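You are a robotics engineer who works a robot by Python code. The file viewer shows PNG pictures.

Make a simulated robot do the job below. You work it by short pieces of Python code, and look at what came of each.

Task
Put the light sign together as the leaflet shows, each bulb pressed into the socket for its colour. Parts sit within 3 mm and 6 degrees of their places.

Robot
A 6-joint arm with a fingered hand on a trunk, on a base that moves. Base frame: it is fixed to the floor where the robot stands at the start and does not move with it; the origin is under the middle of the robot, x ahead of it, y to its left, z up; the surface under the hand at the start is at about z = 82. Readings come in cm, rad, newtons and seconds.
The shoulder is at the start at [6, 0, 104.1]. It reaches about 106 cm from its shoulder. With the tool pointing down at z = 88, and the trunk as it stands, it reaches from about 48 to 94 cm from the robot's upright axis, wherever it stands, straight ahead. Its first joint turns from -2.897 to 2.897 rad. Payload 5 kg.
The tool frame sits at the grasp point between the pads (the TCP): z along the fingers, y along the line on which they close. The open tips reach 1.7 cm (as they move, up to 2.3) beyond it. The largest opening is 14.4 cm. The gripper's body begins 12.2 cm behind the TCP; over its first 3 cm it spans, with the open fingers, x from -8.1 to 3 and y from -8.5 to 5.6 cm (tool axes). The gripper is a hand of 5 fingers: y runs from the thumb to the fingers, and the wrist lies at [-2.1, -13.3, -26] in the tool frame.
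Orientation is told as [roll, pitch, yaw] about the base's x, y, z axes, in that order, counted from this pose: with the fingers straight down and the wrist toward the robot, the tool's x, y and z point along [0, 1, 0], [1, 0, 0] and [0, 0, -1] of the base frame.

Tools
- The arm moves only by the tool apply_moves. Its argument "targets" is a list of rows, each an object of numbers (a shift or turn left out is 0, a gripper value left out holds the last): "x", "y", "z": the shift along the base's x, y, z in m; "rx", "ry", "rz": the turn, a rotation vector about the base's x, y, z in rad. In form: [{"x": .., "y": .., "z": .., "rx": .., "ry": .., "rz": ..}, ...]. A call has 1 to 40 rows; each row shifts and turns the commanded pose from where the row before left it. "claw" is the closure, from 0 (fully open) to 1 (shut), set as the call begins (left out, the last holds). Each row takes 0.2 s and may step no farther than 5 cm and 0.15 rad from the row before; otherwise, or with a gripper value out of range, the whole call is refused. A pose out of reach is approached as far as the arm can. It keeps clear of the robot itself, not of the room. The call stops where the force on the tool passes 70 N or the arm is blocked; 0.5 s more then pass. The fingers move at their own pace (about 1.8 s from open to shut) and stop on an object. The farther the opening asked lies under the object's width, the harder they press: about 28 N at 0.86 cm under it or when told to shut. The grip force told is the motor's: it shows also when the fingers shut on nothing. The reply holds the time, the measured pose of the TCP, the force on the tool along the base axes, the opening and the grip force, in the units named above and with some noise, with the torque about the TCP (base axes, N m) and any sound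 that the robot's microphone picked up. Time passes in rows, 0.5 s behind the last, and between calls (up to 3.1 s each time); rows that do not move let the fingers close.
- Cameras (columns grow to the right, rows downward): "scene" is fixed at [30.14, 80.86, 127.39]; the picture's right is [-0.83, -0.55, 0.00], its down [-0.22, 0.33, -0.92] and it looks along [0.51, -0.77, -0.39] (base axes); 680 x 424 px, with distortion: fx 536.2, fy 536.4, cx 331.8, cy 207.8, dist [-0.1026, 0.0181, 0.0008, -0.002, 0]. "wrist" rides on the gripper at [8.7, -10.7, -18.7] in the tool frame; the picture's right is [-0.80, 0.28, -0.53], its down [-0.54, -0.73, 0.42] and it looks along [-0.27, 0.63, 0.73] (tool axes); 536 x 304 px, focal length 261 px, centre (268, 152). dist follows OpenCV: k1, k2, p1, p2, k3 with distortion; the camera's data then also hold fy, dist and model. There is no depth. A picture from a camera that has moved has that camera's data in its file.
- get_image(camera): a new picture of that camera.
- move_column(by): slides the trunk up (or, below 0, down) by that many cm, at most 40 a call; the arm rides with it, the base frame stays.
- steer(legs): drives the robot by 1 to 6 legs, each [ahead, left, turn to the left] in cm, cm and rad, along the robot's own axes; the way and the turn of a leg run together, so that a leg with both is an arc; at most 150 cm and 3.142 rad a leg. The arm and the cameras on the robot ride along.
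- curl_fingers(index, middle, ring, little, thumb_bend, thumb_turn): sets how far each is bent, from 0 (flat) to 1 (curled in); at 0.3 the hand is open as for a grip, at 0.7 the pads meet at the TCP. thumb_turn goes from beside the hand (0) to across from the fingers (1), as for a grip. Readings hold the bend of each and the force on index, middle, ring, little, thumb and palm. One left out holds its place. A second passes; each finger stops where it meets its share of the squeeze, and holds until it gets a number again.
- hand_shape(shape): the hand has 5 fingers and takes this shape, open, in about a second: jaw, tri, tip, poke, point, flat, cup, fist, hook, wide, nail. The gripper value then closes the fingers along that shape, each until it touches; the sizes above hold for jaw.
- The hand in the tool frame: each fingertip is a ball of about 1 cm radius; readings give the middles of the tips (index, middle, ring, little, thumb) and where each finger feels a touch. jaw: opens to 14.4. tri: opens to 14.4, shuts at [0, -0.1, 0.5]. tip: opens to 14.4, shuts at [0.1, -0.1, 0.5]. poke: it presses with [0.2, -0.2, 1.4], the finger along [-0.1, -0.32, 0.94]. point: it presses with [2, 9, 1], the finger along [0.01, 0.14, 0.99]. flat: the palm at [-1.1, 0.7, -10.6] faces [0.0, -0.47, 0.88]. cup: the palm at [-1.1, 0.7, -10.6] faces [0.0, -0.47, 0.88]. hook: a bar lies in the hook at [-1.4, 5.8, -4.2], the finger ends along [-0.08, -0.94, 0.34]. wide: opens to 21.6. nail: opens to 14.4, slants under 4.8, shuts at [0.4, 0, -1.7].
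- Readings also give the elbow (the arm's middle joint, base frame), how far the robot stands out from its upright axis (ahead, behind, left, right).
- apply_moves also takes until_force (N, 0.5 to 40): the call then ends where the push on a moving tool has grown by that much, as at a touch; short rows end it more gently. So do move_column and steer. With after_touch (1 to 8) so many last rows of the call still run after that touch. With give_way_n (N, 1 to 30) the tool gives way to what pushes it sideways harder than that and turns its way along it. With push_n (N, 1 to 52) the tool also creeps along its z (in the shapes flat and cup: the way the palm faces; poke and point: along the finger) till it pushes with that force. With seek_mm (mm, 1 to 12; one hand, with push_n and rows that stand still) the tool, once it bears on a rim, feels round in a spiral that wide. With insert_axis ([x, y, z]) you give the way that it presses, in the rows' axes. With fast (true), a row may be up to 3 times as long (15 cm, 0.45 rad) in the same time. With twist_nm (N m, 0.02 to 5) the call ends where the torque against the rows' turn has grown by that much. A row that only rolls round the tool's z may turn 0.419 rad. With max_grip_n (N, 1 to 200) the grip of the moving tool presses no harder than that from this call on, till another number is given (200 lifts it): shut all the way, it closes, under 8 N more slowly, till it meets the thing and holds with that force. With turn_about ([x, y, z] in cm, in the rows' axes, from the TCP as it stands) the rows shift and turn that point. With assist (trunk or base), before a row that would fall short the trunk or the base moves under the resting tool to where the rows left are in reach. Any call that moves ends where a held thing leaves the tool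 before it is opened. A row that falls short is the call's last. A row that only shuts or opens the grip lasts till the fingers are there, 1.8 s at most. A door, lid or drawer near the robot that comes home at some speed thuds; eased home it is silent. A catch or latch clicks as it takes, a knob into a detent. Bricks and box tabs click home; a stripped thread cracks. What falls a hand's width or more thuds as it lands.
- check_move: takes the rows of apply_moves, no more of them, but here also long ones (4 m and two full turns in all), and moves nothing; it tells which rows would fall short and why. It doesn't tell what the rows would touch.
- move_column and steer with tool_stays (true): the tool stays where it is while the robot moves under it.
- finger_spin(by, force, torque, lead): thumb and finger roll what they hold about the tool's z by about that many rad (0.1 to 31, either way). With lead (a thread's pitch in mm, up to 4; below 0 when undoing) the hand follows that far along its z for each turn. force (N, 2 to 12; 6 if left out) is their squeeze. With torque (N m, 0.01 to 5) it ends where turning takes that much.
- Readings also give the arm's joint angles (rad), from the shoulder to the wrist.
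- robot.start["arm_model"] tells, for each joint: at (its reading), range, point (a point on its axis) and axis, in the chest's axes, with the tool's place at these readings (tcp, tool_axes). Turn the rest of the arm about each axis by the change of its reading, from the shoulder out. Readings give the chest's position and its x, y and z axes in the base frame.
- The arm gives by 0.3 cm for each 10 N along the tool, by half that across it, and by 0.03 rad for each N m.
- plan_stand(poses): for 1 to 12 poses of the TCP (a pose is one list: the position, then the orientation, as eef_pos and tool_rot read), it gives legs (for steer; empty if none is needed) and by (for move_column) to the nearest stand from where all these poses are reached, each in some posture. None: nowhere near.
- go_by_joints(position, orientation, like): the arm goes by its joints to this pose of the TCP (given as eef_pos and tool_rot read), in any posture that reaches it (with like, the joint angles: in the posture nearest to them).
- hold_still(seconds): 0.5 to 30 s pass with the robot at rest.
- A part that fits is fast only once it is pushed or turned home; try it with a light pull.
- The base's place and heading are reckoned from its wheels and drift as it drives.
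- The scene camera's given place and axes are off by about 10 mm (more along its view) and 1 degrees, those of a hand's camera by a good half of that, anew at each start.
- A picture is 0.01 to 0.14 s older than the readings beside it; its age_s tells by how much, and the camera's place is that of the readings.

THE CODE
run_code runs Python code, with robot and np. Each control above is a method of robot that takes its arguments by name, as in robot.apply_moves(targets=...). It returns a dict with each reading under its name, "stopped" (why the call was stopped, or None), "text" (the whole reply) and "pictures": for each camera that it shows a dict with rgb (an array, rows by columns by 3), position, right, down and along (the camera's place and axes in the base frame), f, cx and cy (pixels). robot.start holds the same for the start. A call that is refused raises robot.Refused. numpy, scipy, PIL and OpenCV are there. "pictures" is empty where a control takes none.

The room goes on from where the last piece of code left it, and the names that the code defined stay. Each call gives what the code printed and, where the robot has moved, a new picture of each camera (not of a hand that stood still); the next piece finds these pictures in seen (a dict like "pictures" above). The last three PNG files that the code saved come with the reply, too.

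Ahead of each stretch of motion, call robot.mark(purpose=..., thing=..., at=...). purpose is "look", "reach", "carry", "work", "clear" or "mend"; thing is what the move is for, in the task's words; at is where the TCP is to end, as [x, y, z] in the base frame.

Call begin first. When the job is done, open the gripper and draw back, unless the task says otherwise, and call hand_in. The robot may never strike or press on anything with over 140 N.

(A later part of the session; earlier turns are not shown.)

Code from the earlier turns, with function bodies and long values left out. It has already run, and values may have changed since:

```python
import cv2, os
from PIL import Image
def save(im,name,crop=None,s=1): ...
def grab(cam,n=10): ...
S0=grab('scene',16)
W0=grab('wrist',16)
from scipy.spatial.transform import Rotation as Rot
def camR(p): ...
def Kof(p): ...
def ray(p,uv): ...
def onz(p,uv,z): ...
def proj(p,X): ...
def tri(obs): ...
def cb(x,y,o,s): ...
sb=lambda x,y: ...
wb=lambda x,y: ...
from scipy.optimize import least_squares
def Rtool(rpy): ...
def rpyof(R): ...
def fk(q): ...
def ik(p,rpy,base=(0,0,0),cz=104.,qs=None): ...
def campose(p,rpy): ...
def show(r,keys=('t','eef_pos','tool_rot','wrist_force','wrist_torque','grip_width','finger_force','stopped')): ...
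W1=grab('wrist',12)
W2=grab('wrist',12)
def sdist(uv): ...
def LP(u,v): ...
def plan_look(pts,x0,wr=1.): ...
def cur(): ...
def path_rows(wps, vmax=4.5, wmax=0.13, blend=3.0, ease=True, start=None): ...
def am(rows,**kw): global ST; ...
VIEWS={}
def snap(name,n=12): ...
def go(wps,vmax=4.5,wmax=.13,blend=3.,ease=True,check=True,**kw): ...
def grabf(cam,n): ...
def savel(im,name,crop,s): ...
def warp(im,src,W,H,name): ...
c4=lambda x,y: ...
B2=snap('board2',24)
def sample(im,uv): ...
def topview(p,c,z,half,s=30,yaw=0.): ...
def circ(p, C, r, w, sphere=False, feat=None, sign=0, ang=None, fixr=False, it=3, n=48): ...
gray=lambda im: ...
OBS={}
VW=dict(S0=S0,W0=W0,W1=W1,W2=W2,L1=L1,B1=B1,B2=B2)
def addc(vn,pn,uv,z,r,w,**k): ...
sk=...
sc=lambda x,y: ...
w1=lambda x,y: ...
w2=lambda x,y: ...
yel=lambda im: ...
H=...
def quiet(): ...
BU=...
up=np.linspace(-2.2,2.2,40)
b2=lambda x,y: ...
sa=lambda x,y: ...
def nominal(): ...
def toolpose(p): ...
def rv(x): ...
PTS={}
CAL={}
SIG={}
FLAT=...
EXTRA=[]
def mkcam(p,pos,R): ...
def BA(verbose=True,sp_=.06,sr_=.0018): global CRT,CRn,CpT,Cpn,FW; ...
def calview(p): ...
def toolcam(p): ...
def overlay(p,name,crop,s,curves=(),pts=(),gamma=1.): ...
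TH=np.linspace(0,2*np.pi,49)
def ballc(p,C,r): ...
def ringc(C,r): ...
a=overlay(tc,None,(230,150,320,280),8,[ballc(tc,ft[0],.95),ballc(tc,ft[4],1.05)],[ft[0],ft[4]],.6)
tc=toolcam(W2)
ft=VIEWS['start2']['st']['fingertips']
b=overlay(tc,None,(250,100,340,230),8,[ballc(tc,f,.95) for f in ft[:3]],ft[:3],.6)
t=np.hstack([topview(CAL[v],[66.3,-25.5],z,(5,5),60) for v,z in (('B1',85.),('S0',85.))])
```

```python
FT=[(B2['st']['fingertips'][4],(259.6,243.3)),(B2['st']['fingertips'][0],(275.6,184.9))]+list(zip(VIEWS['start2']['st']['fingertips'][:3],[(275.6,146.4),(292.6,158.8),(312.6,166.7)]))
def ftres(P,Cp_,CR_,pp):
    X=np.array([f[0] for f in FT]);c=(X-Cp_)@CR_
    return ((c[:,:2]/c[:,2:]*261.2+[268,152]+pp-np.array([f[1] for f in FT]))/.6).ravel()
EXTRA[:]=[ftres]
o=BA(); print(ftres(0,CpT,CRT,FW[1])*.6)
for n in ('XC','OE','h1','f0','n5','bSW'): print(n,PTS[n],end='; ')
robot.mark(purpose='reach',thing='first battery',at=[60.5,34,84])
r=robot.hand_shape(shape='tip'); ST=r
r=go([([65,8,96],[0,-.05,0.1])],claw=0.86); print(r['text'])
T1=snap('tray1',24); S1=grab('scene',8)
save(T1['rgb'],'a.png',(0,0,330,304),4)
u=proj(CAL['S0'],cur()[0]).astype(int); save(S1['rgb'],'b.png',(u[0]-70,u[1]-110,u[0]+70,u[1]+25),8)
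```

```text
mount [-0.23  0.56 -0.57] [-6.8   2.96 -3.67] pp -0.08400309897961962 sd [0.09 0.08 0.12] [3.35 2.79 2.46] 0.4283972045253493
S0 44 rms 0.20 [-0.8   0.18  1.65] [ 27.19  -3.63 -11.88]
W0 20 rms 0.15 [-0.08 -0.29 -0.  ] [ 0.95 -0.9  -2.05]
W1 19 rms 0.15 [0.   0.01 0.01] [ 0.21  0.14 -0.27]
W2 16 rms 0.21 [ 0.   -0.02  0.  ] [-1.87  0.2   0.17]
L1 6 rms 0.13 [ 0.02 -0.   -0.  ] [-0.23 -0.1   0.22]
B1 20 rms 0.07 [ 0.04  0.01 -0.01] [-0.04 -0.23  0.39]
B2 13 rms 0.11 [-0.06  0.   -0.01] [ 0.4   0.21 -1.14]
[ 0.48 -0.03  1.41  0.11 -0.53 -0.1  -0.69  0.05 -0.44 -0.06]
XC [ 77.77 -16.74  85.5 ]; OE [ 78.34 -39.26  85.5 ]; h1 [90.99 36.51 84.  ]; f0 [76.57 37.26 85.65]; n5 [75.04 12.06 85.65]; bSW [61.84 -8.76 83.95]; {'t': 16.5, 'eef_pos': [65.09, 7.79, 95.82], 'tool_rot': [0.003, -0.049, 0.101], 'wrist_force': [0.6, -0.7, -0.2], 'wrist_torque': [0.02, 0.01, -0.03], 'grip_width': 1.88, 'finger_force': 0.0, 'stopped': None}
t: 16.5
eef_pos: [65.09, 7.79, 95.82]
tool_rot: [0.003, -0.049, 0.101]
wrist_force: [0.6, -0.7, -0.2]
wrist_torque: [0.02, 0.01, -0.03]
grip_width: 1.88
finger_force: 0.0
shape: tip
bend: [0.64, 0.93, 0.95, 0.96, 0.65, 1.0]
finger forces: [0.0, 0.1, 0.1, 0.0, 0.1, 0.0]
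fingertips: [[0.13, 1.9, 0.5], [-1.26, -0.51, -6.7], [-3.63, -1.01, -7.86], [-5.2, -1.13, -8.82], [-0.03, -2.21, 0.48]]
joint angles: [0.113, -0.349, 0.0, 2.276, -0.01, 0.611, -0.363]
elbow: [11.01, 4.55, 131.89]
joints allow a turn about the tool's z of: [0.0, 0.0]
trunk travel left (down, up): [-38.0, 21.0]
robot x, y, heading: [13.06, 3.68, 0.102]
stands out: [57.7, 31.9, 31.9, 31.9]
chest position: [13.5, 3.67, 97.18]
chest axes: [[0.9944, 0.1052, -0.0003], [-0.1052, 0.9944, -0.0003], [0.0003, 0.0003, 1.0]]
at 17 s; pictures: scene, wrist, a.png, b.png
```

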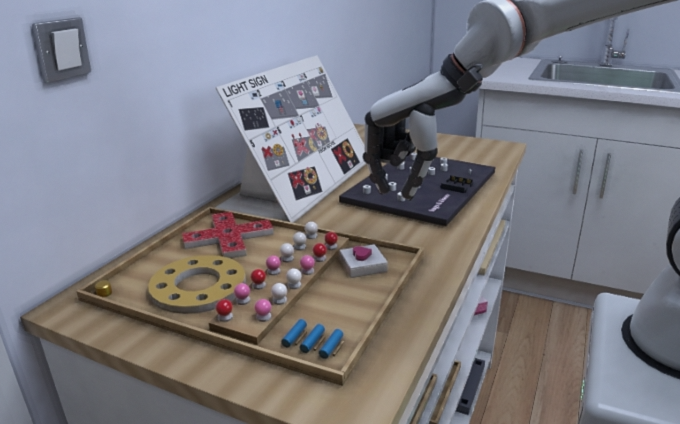

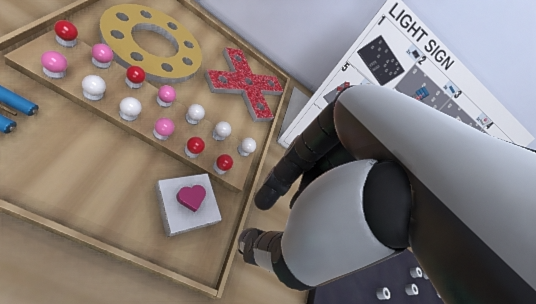

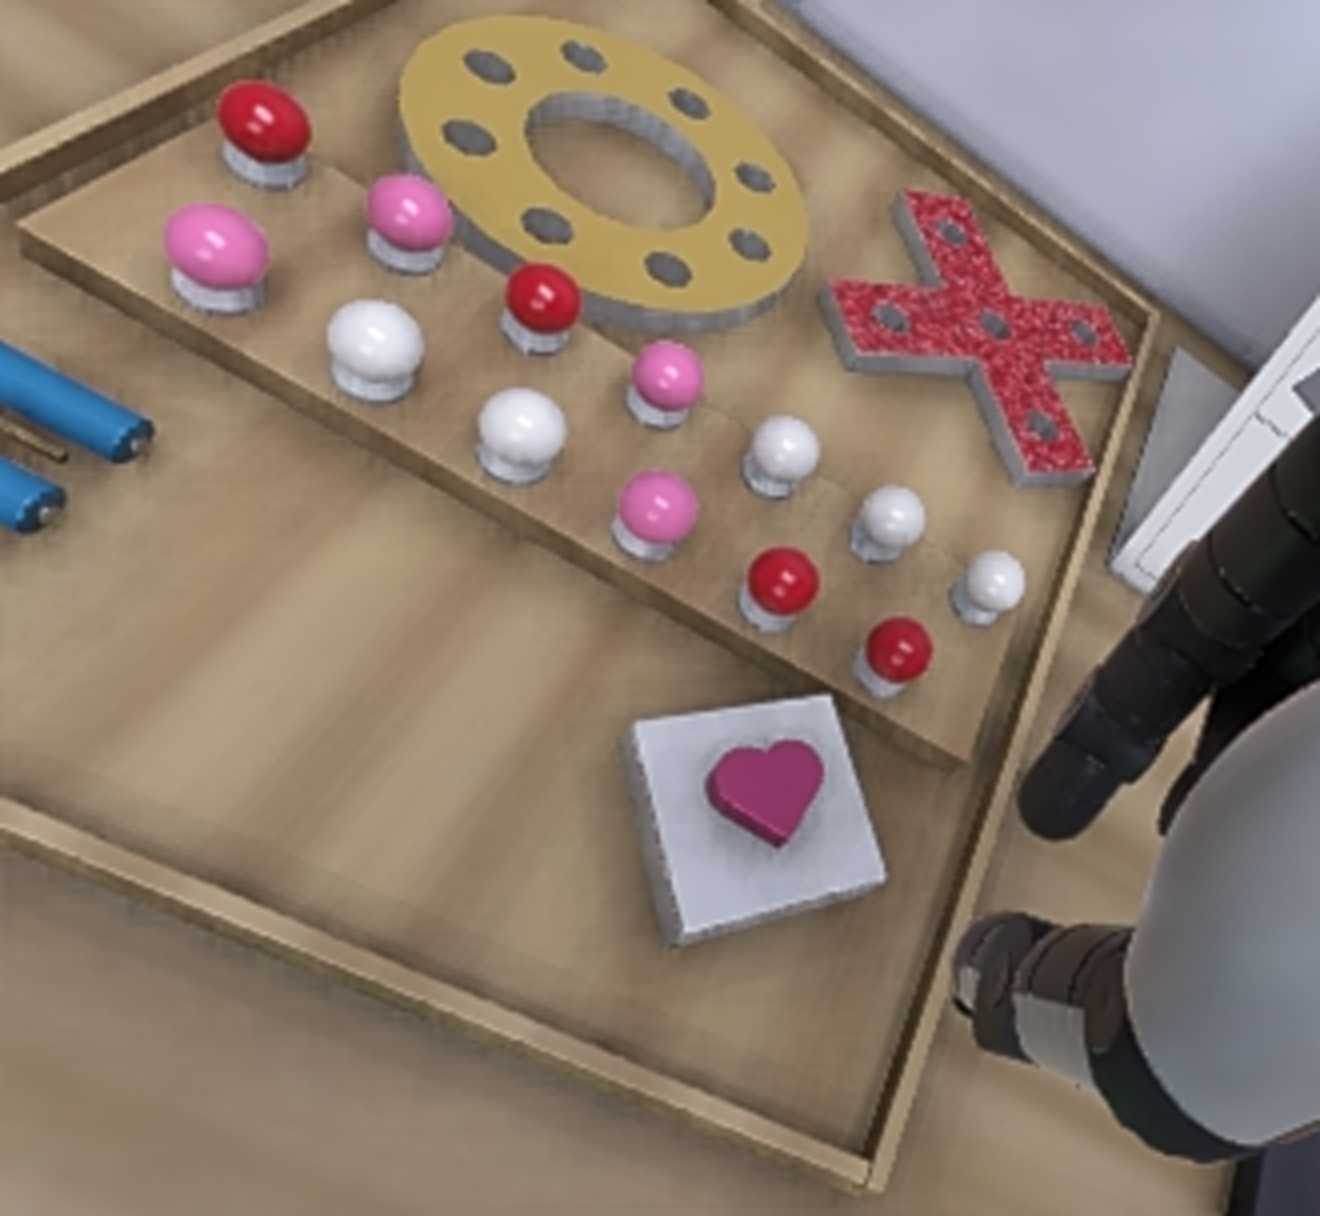

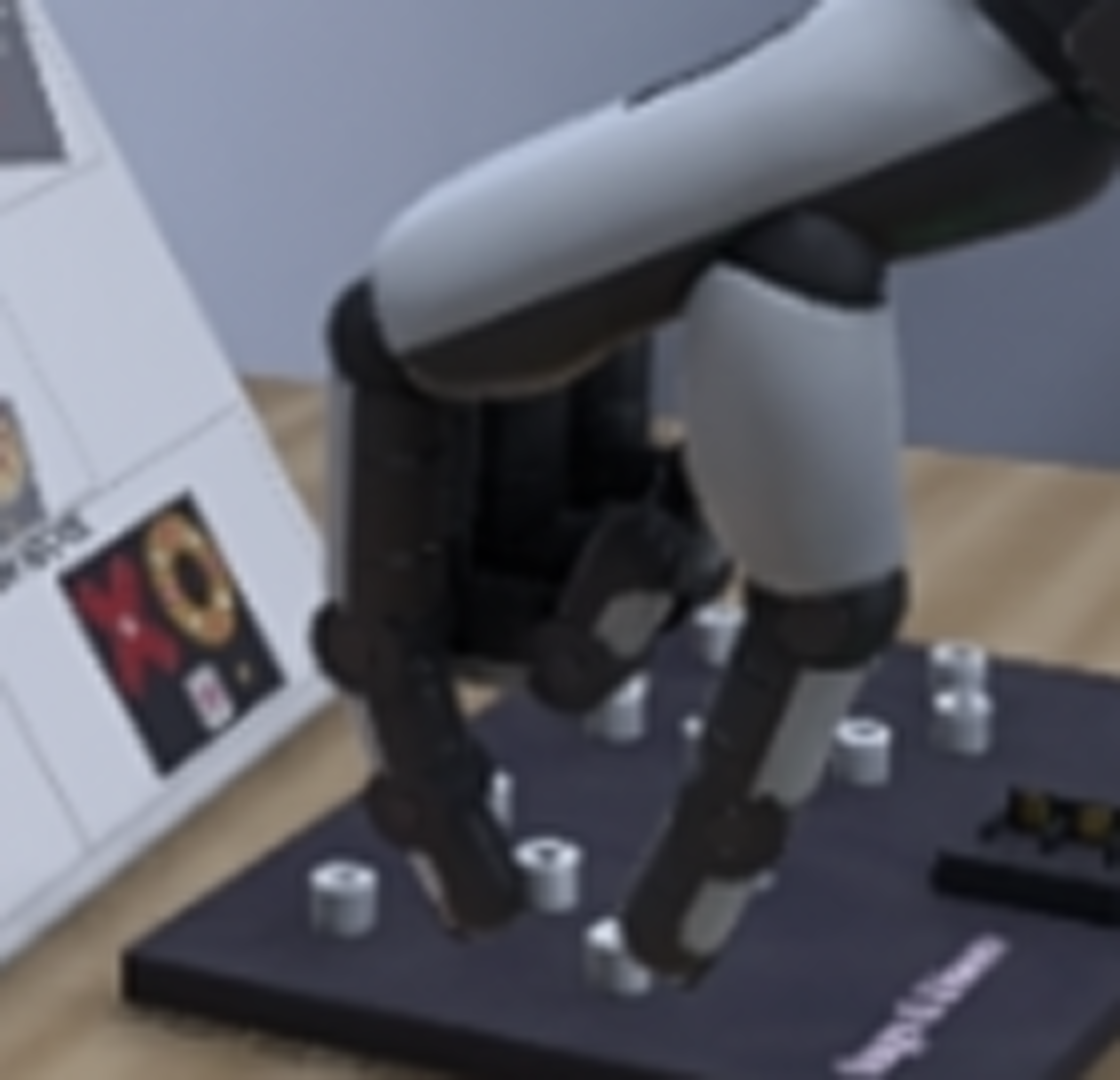

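```python
VW['T1']=T1
def autoadd(vn,names,kind,verbose=True):
    p=CAL[vn] if vn in CAL else calview(VW[vn])
    for n in names:
        uv=proj(p,PTS[n])
        if not(6<uv[0]<p['rgb'].shape[1]-6 and 6<uv[1]<p['rgb'].shape[0]-6): continue
        if kind=='sock': C,r,e=circ(p,PTS[n],.4,.22,feat=gray,sign=1)
        if kind=='hole': C,r,e=circ(p,PTS[n],.7,.3,feat=yel,sign=1)
        if kind=='xhole': C,r,e=circ(p,PTS[n],.7,.3,feat=lambda im:im[...,0]-im[...,1],sign=1)
        if kind=='ball': C,r,e=circ(p,PTS[n],1.1,.22,sphere=True,ang=up,fixr=True)
        OBS[vn,n]=proj(p,C)
        if verbose: print(vn,n,np.round(OBS[vn,n]-uv,2),C,round(r,2),round(e,3))
BN=['f%d'%i for i in range(7)]+['n%d'%i for i in range(6)]
HN=['h%d'%i for i in range(8)]
autoadd('T1',HN,'hole'); autoadd('T1',BN,'ball')
for v in ('S0','W0','W1','W2','B2'): autoadd(v,[n for n in BN if (v,n) in OBS],'ball',False)
cT=calview(T1)
XN=['xc','x0','x1','x2','x3']
for n,u in zip(XN,[(994,325),(891,319),(952,232),(1083,332),(1042,426)]): PTS[n]=onz(cT,c4(*u),84.0)
for v in ('T1','W0','S0'): autoadd(v,XN,'xhole')
FLAT.append(XN)
cw=dict(c0=((635,723),(778,859),(1078,217)),c1=((831,696),(897,818),(1216,198)),c2=((886,878),(955,945),(1270,268)),c3=((682,936),(833,988),(1122,290)))
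# cover corners matched by nearest place
for n,(a,b,c) in cw.items(): print(n,onz(cT,c4(*a),84.6),onz(CAL['W0'],wb(*b),84.6),onz(CAL['S0'],sb(*c),84.6))
o=BA()
for n in PTS: print(n,PTS[n],end='; ')
```

```text
T1 h0 [0.59 0.48] [86.85 37.49 84.  ] 0.84 0.023
T1 h1 [0.41 0.56] [90.95 36.4  84.  ] 0.86 0.03
T1 h2 [0.3  0.45] [93.1  32.73 84.  ] 0.82 0.035
T1 h3 [0.38 0.27] [92.12 28.6  84.  ] 0.86 0.057
T1 h4 [0.4  0.66] [88.39 26.39 84.  ] 0.85 0.026
T1 h5 [0.36 0.45] [84.27 27.48 84.  ] 0.83 0.028
T1 h6 [0.42 0.23] [82.12 31.17 84.  ] 0.83 0.04
T1 h7 [0.4  0.51] [83.16 35.31 84.  ] 0.82 0.034
T1 f0 [0.58 0.25] [76.6  37.21 85.64] 1.1 0.024
T1 f1 [-0.71  0.25] [77.38 32.83 85.62] 1.1 0.025
T1 f2 [0.14 0.02] [77.84 28.3  85.65] 1.1 0.01
T1 f3 [-1.86 -1.  ] [78.57 23.96 85.66] 1.1 0.02
T1 f4 [-0.31 -0.47] [79.2  19.37 85.67] 1.1 0.019
T1 f5 [ 0.16 -0.6 ] [79.81 14.93 85.71] 1.1 0.025
T1 f6 [ 0.91 -0.14] [80.39 10.42 85.73] 1.1 0.026
T1 n0 [-1.69  0.24] [71.89 34.27 85.61] 1.1 0.038
T1 n1 [-0.15 -0.61] [72.66 29.86 85.69] 1.1 0.03
T1 n2 [-0.38 -0.65] [73.25 25.43 85.69] 1.1 0.032
T1 n3 [0.86 0.42] [73.88 20.82 85.65] 1.1 0.025
T1 n4 [ 0.34 -0.1 ] [74.48 16.47 85.67] 1.1 0.023
T1 n5 [ 0.45 -0.13] [75.08 12.02 85.68] 1.1 0.013
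T1 xc [0.34 0.03] [95.23 16.71 84.  ] 0.8 0.043
T1 x0 [ 0.17 -0.34] [90.68 20.32 84.  ] 0.88 0.035
T1 x1 [-0.08  0.15] [98.74 21.21 84.  ] 0.81 0.042
T1 x2 [0.53 0.32] [99.71 13.01 84.  ] 0.79 0.042
T1 x3 [-0.1  -0.14] [91.6  12.17 84.  ] 0.89 0.032
W0 xc [-0.19  0.23] [95.04 16.78 84.  ] 0.84 0.021
W0 x0 [-0.28 -0.33] [90.61 20.4  84.  ] 0.79 0.032
W0 x1 [-0.32 -0.38] [98.85 21.35 84.  ] 0.83 0.04
W0 x2 [-0.12 -0.16] [99.7  13.19 84.  ] 0.73 0.029
W0 x3 [-0.51 -0.26] [91.55 12.3  84.  ] 0.72 0.031
S0 xc [-0.4  -0.24] [95.3  16.72 84.  ] 0.79 0.051
S0 x0 [-1.19 -0.05] [90.77 20.39 84.  ] 0.81 0.029
S0 x1 [-0.45 -0.08] [98.9  21.24 84.  ] 0.79 0.049
S0 x2 [-0.24 -0.29] [99.81 13.06 84.  ] 0.79 0.035
S0 x3 [-0.35 -0.28] [91.72 12.08 84.  ] 0.87 0.024
c0 [67.93 17.1  84.6 ] [67.56 17.13 84.6 ] [72.78 12.92 84.6 ]
c1 [72.65 12.89 84.6 ] [72.54 13.03 84.6 ] [68.53  8.38 84.6 ]
c2 [68.46  8.21 84.6 ] [68.5   8.28 84.6 ] [63.72 12.54 84.6 ]
c3 [63.63 12.41 84.6 ] [63.76 12.71 84.6 ] [68.02 17.16 84.6 ]
mount [-0.24  0.53 -0.51] [-9.16  4.54 -3.34] pp -0.3378816061194258 sd [0.08 0.08 0.11] [2.76 1.9  2.23] 0.4442896674724293
S0 49 rms 0.20 [-0.75  0.15  1.94] [ 28.46  -2.21 -11.23]
W0 25 rms 0.22 [-0.07 -0.11  0.07] [-2.58 -0.14 -3.95]
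W1 19 rms 0.14 [-0.03 -0.01  0.  ] [ 0.59 -0.68 -0.9 ]
W2 16 rms 0.18 [-0.01 -0.02 -0.01] [-1.36 -0.67 -0.42]
L1 6 rms 0.12 [ 0.02  0.   -0.  ] [-0.22  0.04  0.37]
B1 20 rms 0.07 [ 0.02  0.02 -0.01] [0.01 0.09 0.54]
B2 13 rms 0.13 [-0.06 -0.    0.01] [ 0.87  0.88 -0.95]
T1 26 rms 0.21 [ 0.05  0.   -0.05] [2.53 0.05 0.6 ]
XNW [ 81.78 -12.55  85.5 ]; XNE [ 81.98 -20.73  85.5 ]; XC [ 77.79 -16.75  85.5 ]; XSW [ 73.61 -12.76  85.51]; XSE [ 73.8  -20.95  85.51]; ONW [ 82.04 -29.64  85.5 ]; ON [ 83.78 -33.53  85.5 ]; ONE [ 82.23 -37.54  85.5 ]; OE [ 78.34 -39.26  85.5 ]; OSE [ 74.34 -37.75  85.5 ]; OS [ 72.62 -33.84  85.5 ]; OSW [ 74.17 -29.86  85.5 ]; OW [ 78.08 -28.12  85.5 ]; h1 [91.11 36.47 84.02]; h2 [93.26 32.79 84.02]; h3 [92.22 28.63 84.02]; h4 [88.54 26.45 84.02]; h5 [84.38 27.53 84.02]; h6 [82.2  31.21 84.02]; h7 [83.29 35.38 84.02]; h0 [86.97 37.56 84.02]; f0 [76.61 37.22 85.78]; f1 [77.38 32.77 85.81]; f2 [77.81 28.31 85.79]; f3 [78.53 23.84 85.82]; f4 [79.12 19.35 85.81]; f5 [79.72 14.93 85.81]; f6 [80.3  10.52 85.82]; n0 [71.95 34.2  85.8 ]; n1 [72.66 29.82 85.81]; n2 [73.24 25.37 85.82]; n3 [73.88 20.87 85.79]; n4 [74.44 16.51 85.8 ]; n5 [75.06 12.03 85.78]; bNW [86.08 -8.13 83.97]; bSW [61.86 -8.75 83.97]; bSE [ 62.7  -42.52  83.97]; bNE [ 86.93 -41.89  83.97]; lTR [108.51 -34.   108.6 ]; aNW [ 95.76 -19.96  89.4 ]; aNE [ 96.81 -29.29  89.56]; aSE [ 93.57 -29.77  83.52]; aSW [ 92.33 -20.25  83.69]; aC [ 94.79 -22.39  87.41]; xc [95.31 16.72 83.99]; x0 [90.8  20.34 83.99]; x1 [98.96 21.25 83.99]; x2 [99.86 13.04 83.99]; x3 [91.7  12.19 83.99];
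at 17 s; pictures: none, as the robot has not moved
```

```python
from scipy.spatial import ConvexHull
from scipy.special import erf
def hullsd(uv,G):
    e=ConvexHull(uv).equations
    return (G@e[:,:2].T+e[:,2]).max(1)
def cylpts(c,ax,L,r):
    ax=np.array(ax,float);ax/=np.linalg.norm(ax);e1=np.cross(ax,[0.3,0.1,1] if abs(ax[2])<.9 else [1,0,0]);e1/=np.linalg.norm(e1);e2=np.cross(ax,e1)
    ring=r*(np.outer(np.cos(TH[:-1]),e1)+np.outer(np.sin(TH[:-1]),e2))
    return np.r_[c+ring+ax*L/2,c+ring-ax*L/2]
def silfit(views,shape,x0,soft,prior=None,band=2.5,blur=.9,valid=None):
    # views: cameras with rgb; shape(x)->3D hull points; soft(rgb)->0..1 mask
    x=np.array(x0,float)
    for it in range(2):
        data=[]
        for k,p in enumerate(views):
            uv=proj(p,shape(x));h,w=p['rgb'].shape[:2]
            lo=np.clip(uv.min(0)-6,0,[w-1,h-1]).astype(int);hi=np.clip(uv.max(0)+7,1,[w,h]).astype(int)
            gx,gy=np.meshgrid(np.arange(lo[0],hi[0]),np.arange(lo[1],hi[1]));G=np.c_[gx.ravel(),gy.ravel()]
            ok=np.abs(hullsd(uv,G))<band+(1.5 if it==0 else 0)
            if valid is not None: ok&=valid(k,p,G)
            G=G[ok];data.append((p,G,soft(p['rgb'].astype(np.float32))[G[:,1],G[:,0]]))
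        def f(x):
            r=[.5-.5*erf(hullsd(proj(p,shape(x)),G)/blur/1.414)-m for p,G,m in data]
            if prior is not None: r.append(prior(x))
            return np.concatenate(r)
        s=least_squares(f,x,loss='soft_l1',f_scale=.2,diff_step=None,x_scale='jac');x=s.x
    return x,float(np.sqrt(np.mean(s.fun**2)))
def blue(im):
    c=(im[...,2]-im[...,0])/(im.sum(2)+1)
    return np.clip((c+.1)/.36,0,1)
bat=lambda x: cylpts(x[:3],[-np.sin(x[3]),np.cos(x[3]),0],x[4],x[5])
BAT=[]
for c in ([60.9,34.05],[63.7,34.4],[66.5,34.75]):
    x,e=silfit([CAL[v] for v in ('S0','W0','W1','W2')],bat,c+[83.4,.13,4.95,.72],blue); print(np.round(x,3).tolist(),e); BAT.append(x)
hull=lambda p,P: P[np.r_[ConvexHull(proj(p,P)).vertices,ConvexHull(proj(p,P)).vertices[:1]]]
a=overlay(CAL['W2'],None,(125,185,200,255),9,[hull(CAL['W2'],bat(b)) for b in BAT])
b=overlay(CAL['S0'],None,(275,300,350,370),9,[hull(CAL['S0'],bat(b)) for b in BAT])
Image.fromarray(np.hstack([a,b])).save('a.png')
for n,u in dict(t2=[('S0',sb(1095,712)),('W2',w2(126,974)),('W1',w1(112,1101))],t3=[('S0',sb(1412,213)),('T1',c4(880,1190))],rk=[('S0',sb(750,570)),('T1',c4(18,224)),('W2',w2(430,634))],rk2=[('S0',sb(1115,175)),('T1',c4(966,760)),('B2',b2(130,220))],
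   c0=[('S0',sb(1122,290)),('T1',c4(635,723))],c1=[('S0',sb(1078,217)),('T1',c4(831,696))],c2=[('S0',sb(1216,198)),('T1',c4(886,878))],c3=[('S0',sb(1270,268)),('T1',c4(682,936))],c0b=[('S0',sb(1124,329)),('T1',c4(618,745))]).items(): print(n,*tri([(CAL[v],x) for v,x in u]))
```

```text
[61.063, 33.541, 83.602, 0.138, 4.775, 0.747] 0.09054776975816914
[63.832, 33.929, 83.586, 0.14, 4.747, 0.754] 0.09214846642816868
[66.579, 34.309, 83.578, 0.144, 4.746, 0.736] 0.09221880625456551
t2 [56.23 38.3  84.25] [array([-0.2, -0. ]), array([-0.1,  0.2]), array([-0., -0.])]
t3 [61.19  3.91 83.89] [array([0.1, 0. ]), array([ 0. , -0.2])]
rk [69.96 38.25 83.97] [array([-0.5, -0.3]), array([-0.3,  0.4]), array([-0. ,  0.2])]
rk2 [74.24  7.64 83.96] [array([-0.5, -0.2]), array([0.1, 0.3]), array([-0.4,  0.3])]
c0 [68.   17.14 84.66] [array([0.2, 0.1]), array([ 0.1, -0.3])]
c1 [72.73 12.94 84.66] [array([0.2, 0.2]), array([ 0.2, -0.4])]
c2 [68.56  8.26 84.59] [array([0.2, 0.1]), array([ 0.1, -0.3])]
c3 [63.72 12.46 84.63] [array([0.2, 0.1]), array([ 0.1, -0.4])]
c0b [67.93 17.2  82.9 ] [array([-0.1, -0. ]), array([-0. ,  0.1])]
at 17 s; pictures: a.png
```

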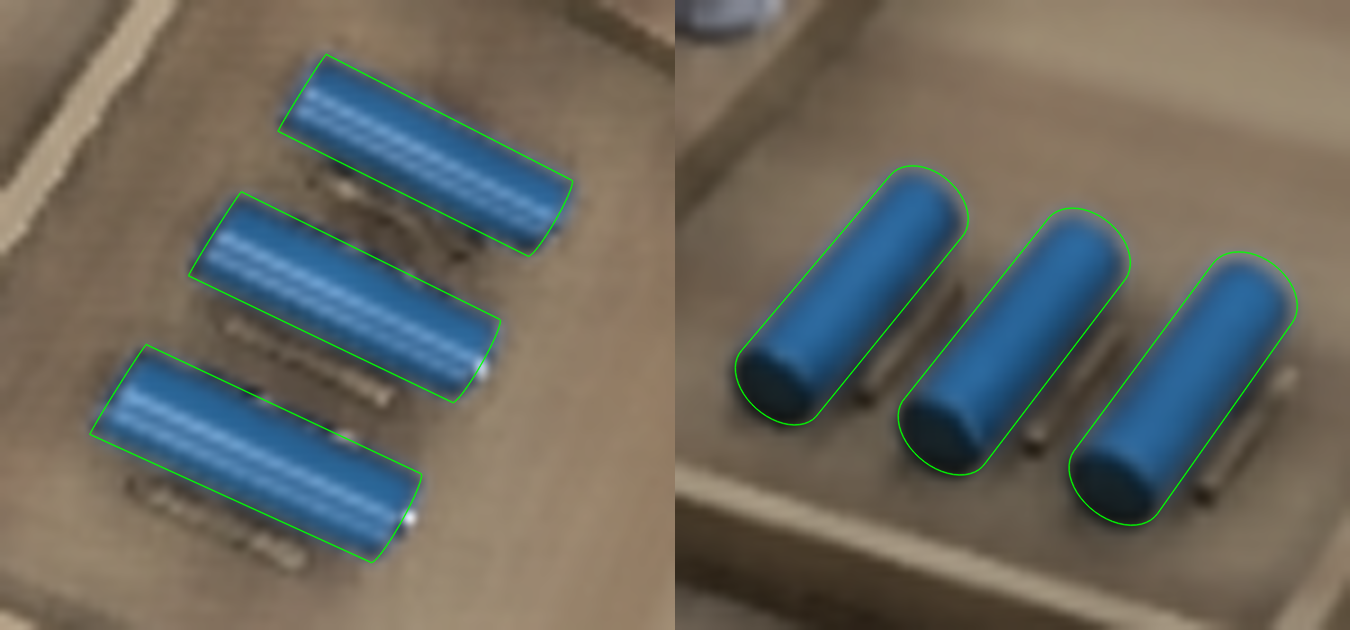

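```python
def claw_d(d): return float(np.clip(1-(d-2.1)/14.4,0,1))
MID=np.array([.05,-.155,.49])
def tcp_for(mid,rpy,m=None): return np.array(mid,float)-Rtool(rpy)@(MID if m is None else np.array(m))
def tips():
    p,R=cur(); f=np.array(ST['fingertips']); return p+R@f[0],p+R@f[4]
PB=.25
def batgrasp(b,d=3.55):
    yaw=.14;u=np.array([np.cos(yaw),np.sin(yaw),0]);ax=np.array([np.sin(yaw),-np.cos(yaw),0])
    th=b[:3]+ax*.05-1.395*u+[0,0,1.2]
    rpy=[0,PB,yaw]
    return tcp_for(th+Rtool(rpy)[:,1]*d/2,rpy),rpy
g,o_=batgrasp(BAT[2]); print(g)
robot.mark(purpose='reach',thing='first battery',at=g.tolist())
r=go([(g+[0,-4,9],o_),(g+[0,0,3.5],o_)],claw=claw_d(3.55)); print(r['fingertips'],r['joint angles'])
T2=snap('bat1h',20); c=calview(T2); S1=grab('scene',8)
overlay(c,'a.png',(130,110,330,304),6,[hull(c,bat(b)) for b in BAT],tips())
```

```text
[67.18 34.29 84.78]
{'t': 18.8, 'eef_pos': [67.43, 34.44, 88.4], 'tool_rot': [-0.003, 0.25, 0.141], 'wrist_force': [-0.6, -0.5, 0.3], 'wrist_torque': [0.03, 0.01, -0.01], 'grip_width': 1.43, 'finger_force': 0.0, 'stopped': None}
[[0.05, 1.79, 0.45], [-1.26, -0.51, -6.7], [-3.53, -0.95, -7.81], [-5.19, -1.16, -8.72], [0.03, -1.91, 0.57]] [-0.469, 0.206, 0.0, 1.808, -0.475, 0.906, 0.337]
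at 19 s; pictures: scene, wrist, a.png
```

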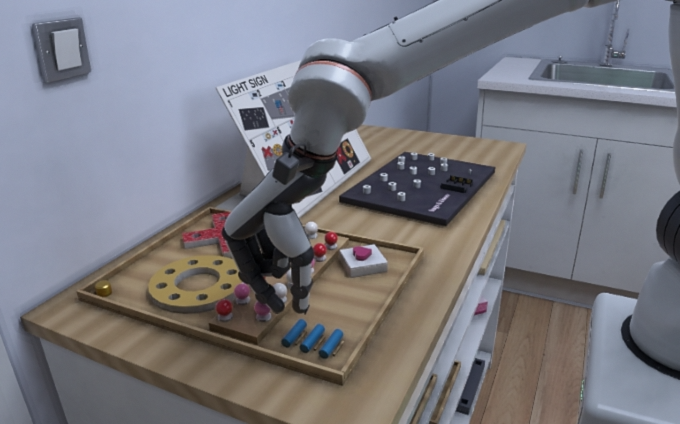

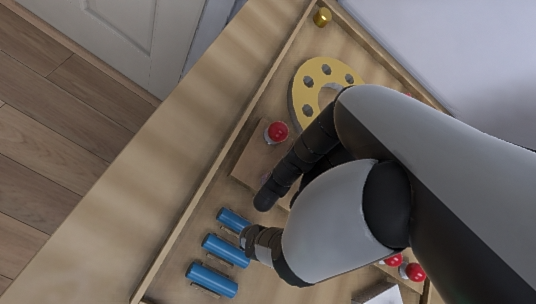

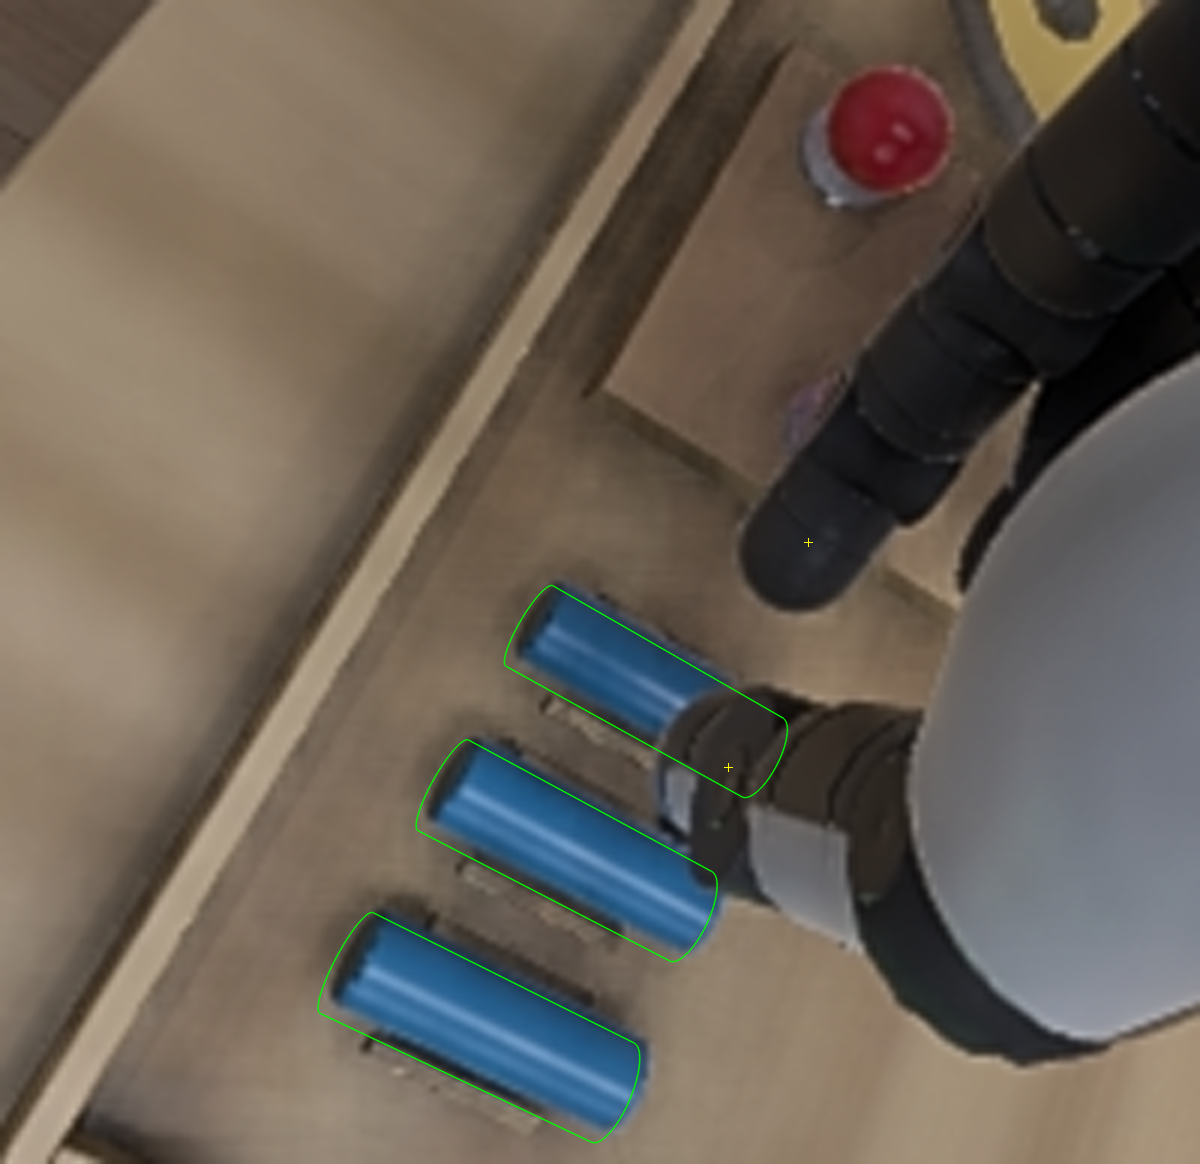

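```python
def scenecam(p): 
    q=dict(CAL['S0']);q['rgb']=p['rgb'];return q
def sideview(p,o,R,yr=(-8,8),zr=(-10,3),s=50,x=0.,grid=True,gamma=.6):
    a=yr[1]-(np.arange(int((yr[1]-yr[0])*s))+.5)/s;b=zr[0]+(np.arange(int((zr[1]-zr[0])*s))+.5)/s
    A,B=np.meshgrid(a,b);X=o+np.c_[np.full(A.size,x),A.ravel(),B.ravel()]@R.T
    im=np.clip(sample(p['rgb'],proj(p,X).reshape(A.shape+(2,))),0,255);im=(255*(im/255)**gamma).astype(np.uint8)
    if grid:
        for y in range(int(np.ceil(yr[0])),int(yr[1])+1):
            for z in range(int(np.ceil(zr[0])),int(zr[1])+1): cv2.circle(im,(int((yr[1]-y)*s),int((z-zr[0])*s)),3 if y*z==0 else 1,(0,255,0),-1)
    return im
p,R=cur()
Image.fromarray(sideview(scenecam(S1),p,R,s=70)).save('a.png')
t=topview(c,[62.5,33.5],83.05,(8,4),60,yaw=.14); t2=topview(c,[62.5,33.5],84.15,(8,4),60,yaw=.14)
Image.fromarray((255*(np.hstack([t,t2])/255.)**.7).astype(np.uint8)).save('b.png')
```

```text
at 19 s; pictures: a.png, b.png
```

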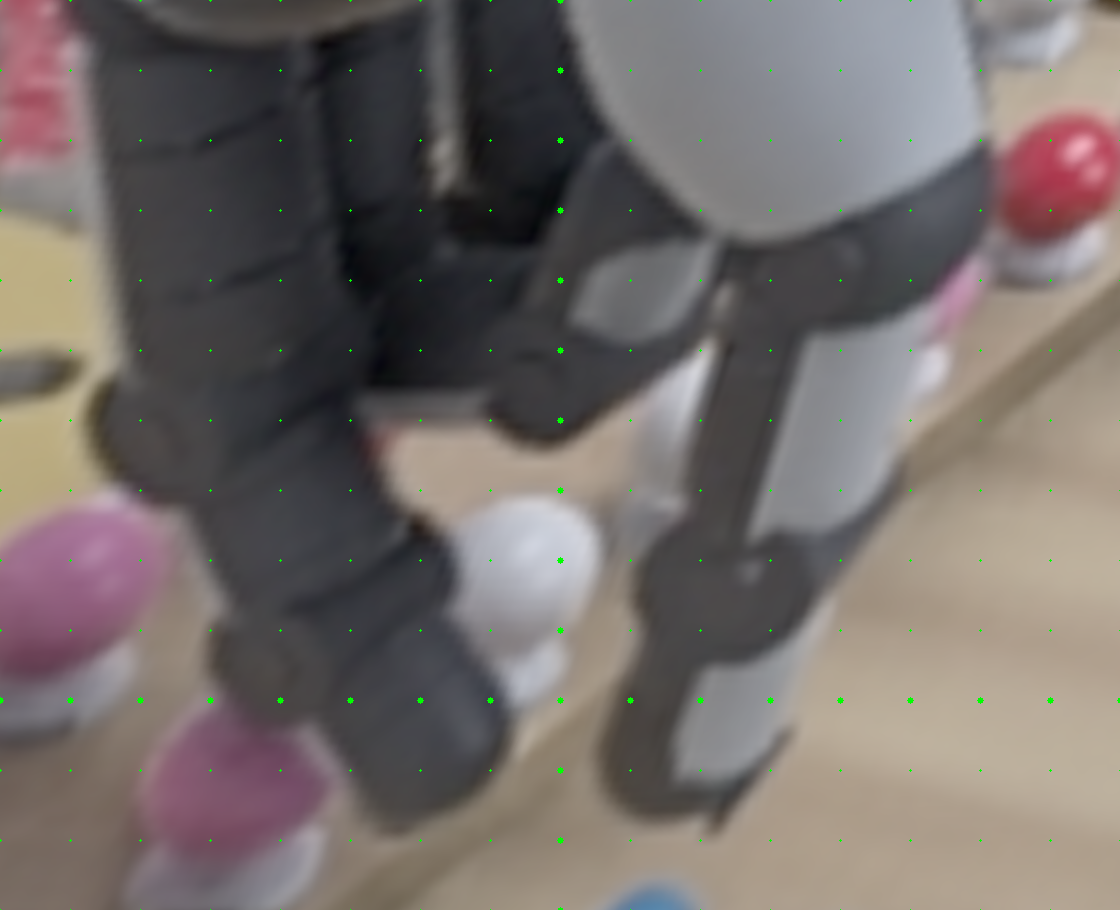

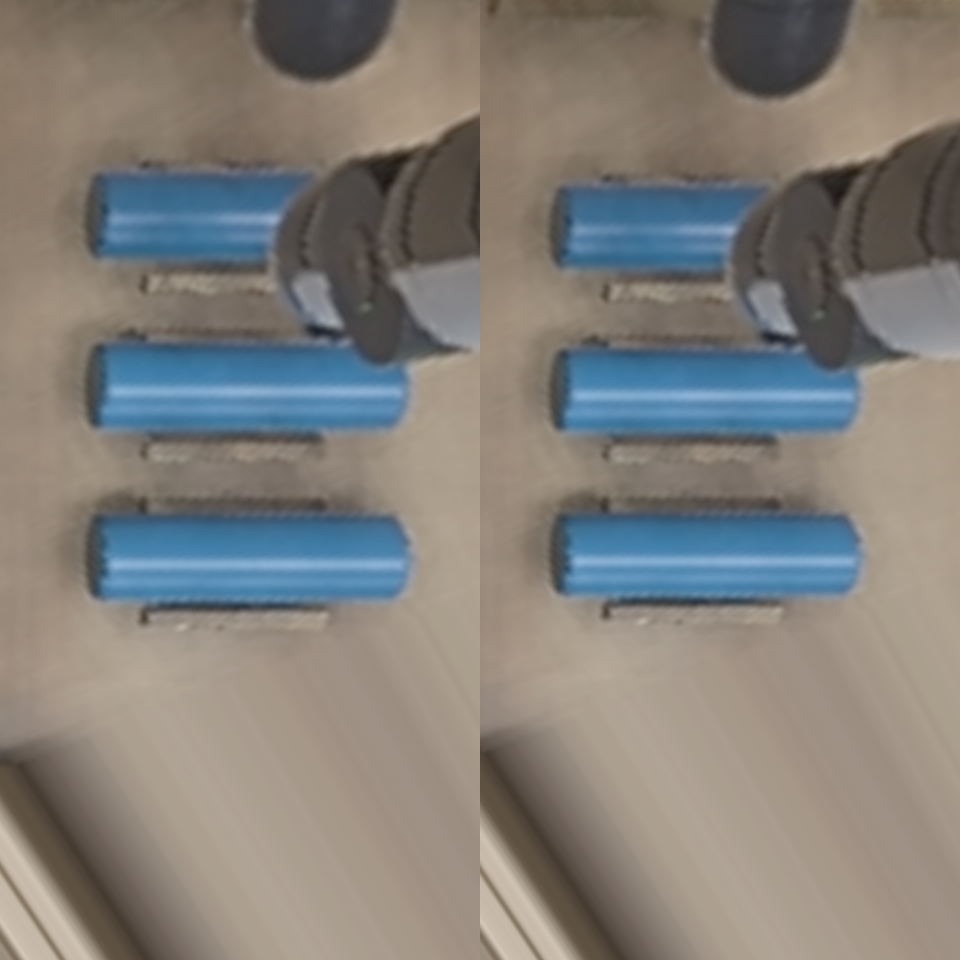

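```python
Image.fromarray(np.hstack([topview(CAL[v],[59.5,33.3],84.15,(4,3),70,yaw=.14) for v in ('W1','W2','S0')])).save('b.png')
MID=np.array([.04,-.06,.51])
def batgrasp(b,d=3.4,pitch=-.11):
    yaw=.14;u=np.array([np.cos(yaw),np.sin(yaw),0]);ax=np.array([np.sin(yaw),-np.cos(yaw),0])
    ix=b[:3]+ax*.1+1.395*u+[0,0,.97]
    rpy=[0,pitch,yaw]
    return tcp_for(ix-Rtool(rpy)[:,1]*d/2,rpy),rpy
g,o_=batgrasp(BAT[0]); print(g)
robot.mark(purpose='reach',thing='first battery',at=g.tolist())
r=go([(g+[0,0,1.8],o_)],claw=claw_d(3.3)); print(r['fingertips'],r['joint angles'],g+[0,0,1.8])
T3=snap('bat1h2',20); c=calview(T3); S1=grab('scene',8); print(c['tcp'])
overlay(c,'a.png',(150,110,330,304),6,[hull(c,bat(b)) for b in BAT],tips())
```

```text
[60.79 33.36 84.9 ]
{'t': 20.3, 'eef_pos': [60.59, 33.41, 86.54], 'tool_rot': [0.007, -0.113, 0.139], 'wrist_force': [0.2, 0.2, 0.4], 'wrist_torque': [-0.01, -0.04, 0.01], 'grip_width': 1.1, 'finger_force': 0.0, 'stopped': None}
[[0.09, 1.55, 0.59], [-1.2, -0.5, -6.68], [-3.53, -0.95, -7.81], [-5.1, -1.13, -8.82], [0.04, -1.74, 0.47]] [-0.66, -0.096, 0.0, 2.325, -1.187, 0.553, 1.337] [60.79 33.36 86.7 ]
[60.57 33.42 86.51]
at 20 s; pictures: scene, wrist, b.png, a.png
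```

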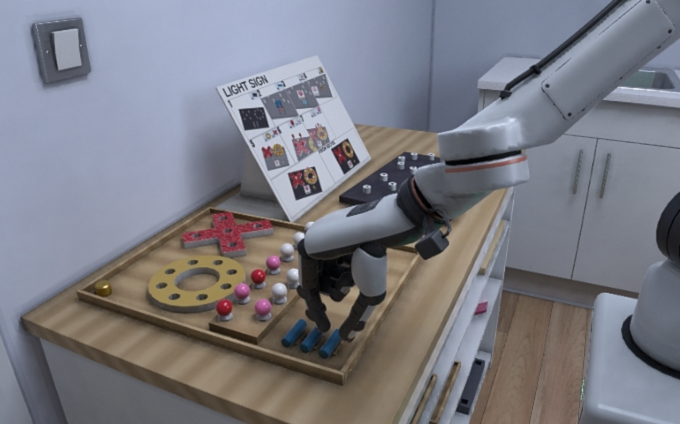

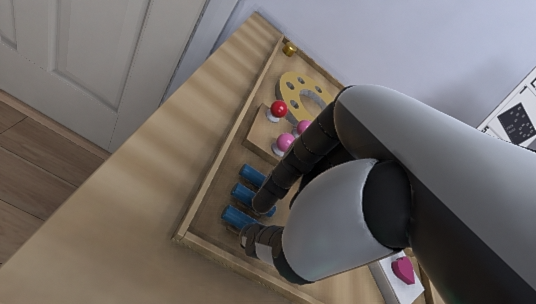

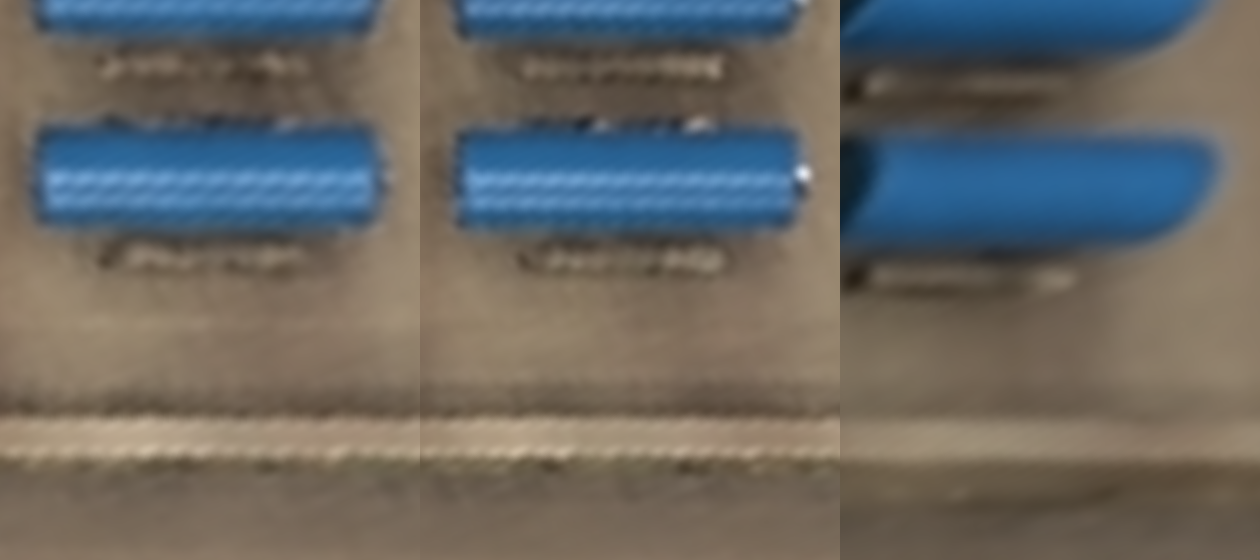

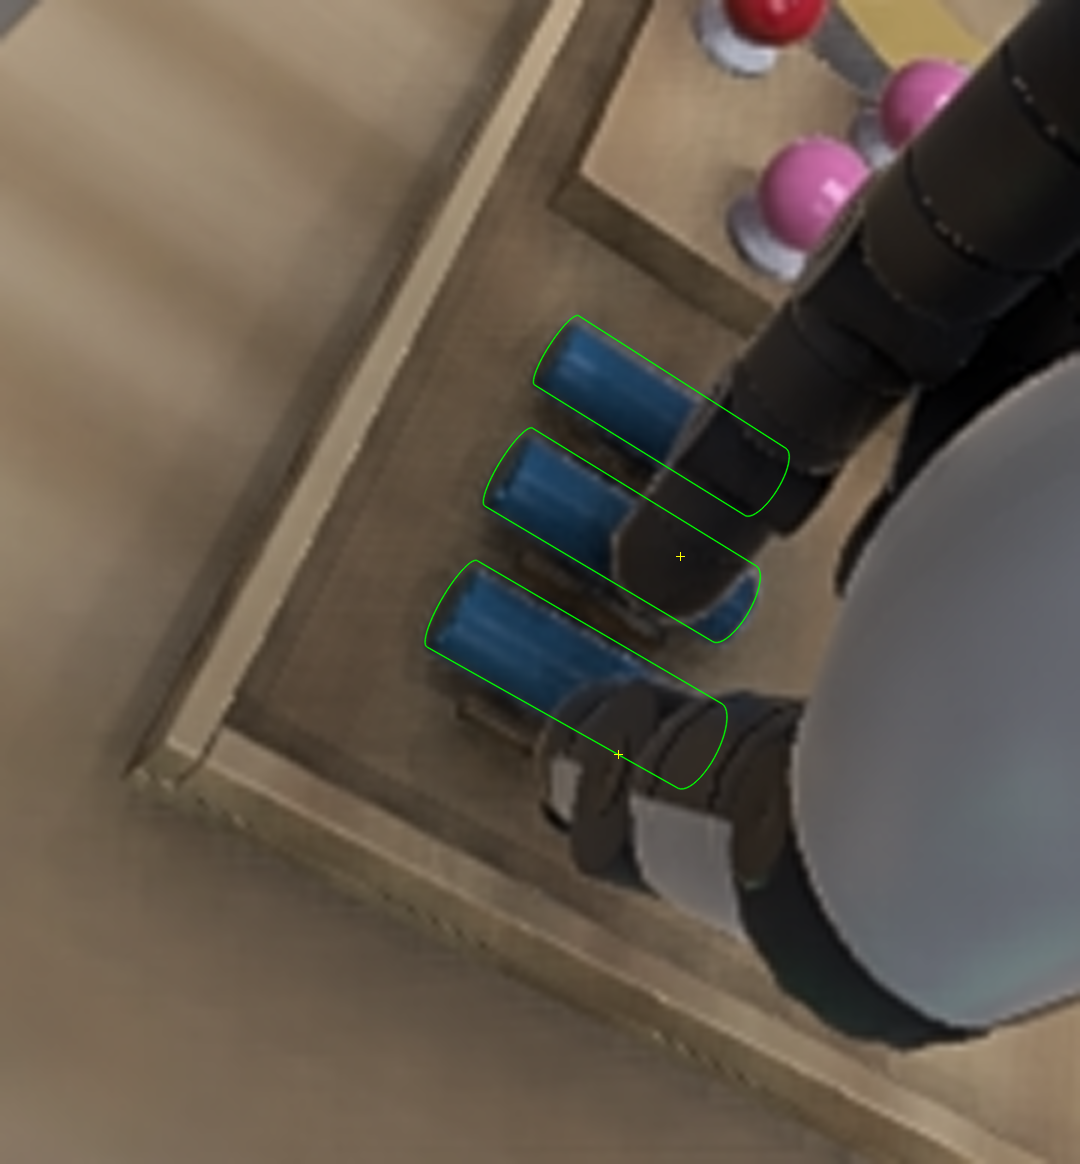

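```python
def R_(d=(0,0,0),w=(0,0,0)): return dict(x=float(d[0])/100,y=float(d[1])/100,z=float(d[2])/100,rx=float(w[0]),ry=float(w[1]),rz=float(w[2]))
Z=R_()
def ff(r=None):
    r=r or ST; print({k:r[k] for k in r if k in('finger forces','fingertips','bend') or 'touch' in k or 'sound' in k or 'hear' in k}); 
    extra=[l for l in r['text'].split('\n') if l.split(':')[0] not in ('t','eef_pos','tool_rot','wrist_force','wrist_torque','grip_width','finger_force','shape','bend','finger forces','fingertips','joint angles','elbow','trunk travel left (down, up)','robot x, y, heading','stands out','chest position','chest axes',"joints allow a turn about the tool's z of")]
    if extra: print('EXTRA',extra)
d=g-c['tcp']; print(d)
rows=[R_([d[0]/2,d[1]/2,-.45])]*2+[R_([0,0,-.3])]+[R_([0,0,-.11])]*4
r=am(rows,until_force=2.5); ff()
T4=snap('bat1d',12); c=calview(T4); S1=grab('scene',8); print(c['tcp'],g,tips())
a=overlay(c,None,(200,160,300,280),7,[hull(c,bat(b)) for b in BAT],tips(),.6)
b=overlay(scenecam(S1),None,(275,270,375,390),7,[],tips(),.7)
Image.fromarray(np.hstack([a,b])).save('a.png')
```

```text
[ 0.22 -0.05 -1.61]
{'t': 22.1, 'eef_pos': [60.83, 33.54, 84.95], 'tool_rot': [0.008, -0.108, 0.139], 'wrist_force': [-0.6, -0.1, 0.0], 'wrist_torque': [0.01, -0.01, -0.02], 'grip_width': 1.1, 'finger_force': 0.0, 'stopped': None}
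{'bend': [0.66, 0.93, 0.95, 0.96, 0.67, 1.0], 'finger forces': [0.5, 0.0, 0.1, 0.1, 0.0, 0.0], 'fingertips': [[0.15, 1.55, 0.58], [-1.2, -0.5, -6.68], [-3.53, -0.95, -7.81], [-5.1, -1.13, -8.82], [0.04, -1.74, 0.47]], 'touch': [[0.06, 0.94, 1.22], None, None, None, None]}
EXTRA ['touch: [[0.06, 0.94, 1.22], -, -, -, -]']
[60.87 33.55 84.99] [60.79 33.36 84.9 ] (array([62.4 , 33.92, 84.54]), array([59.16, 33.35, 84.3 ]))
at 22 s; pictures: scene, wrist, a.png
```

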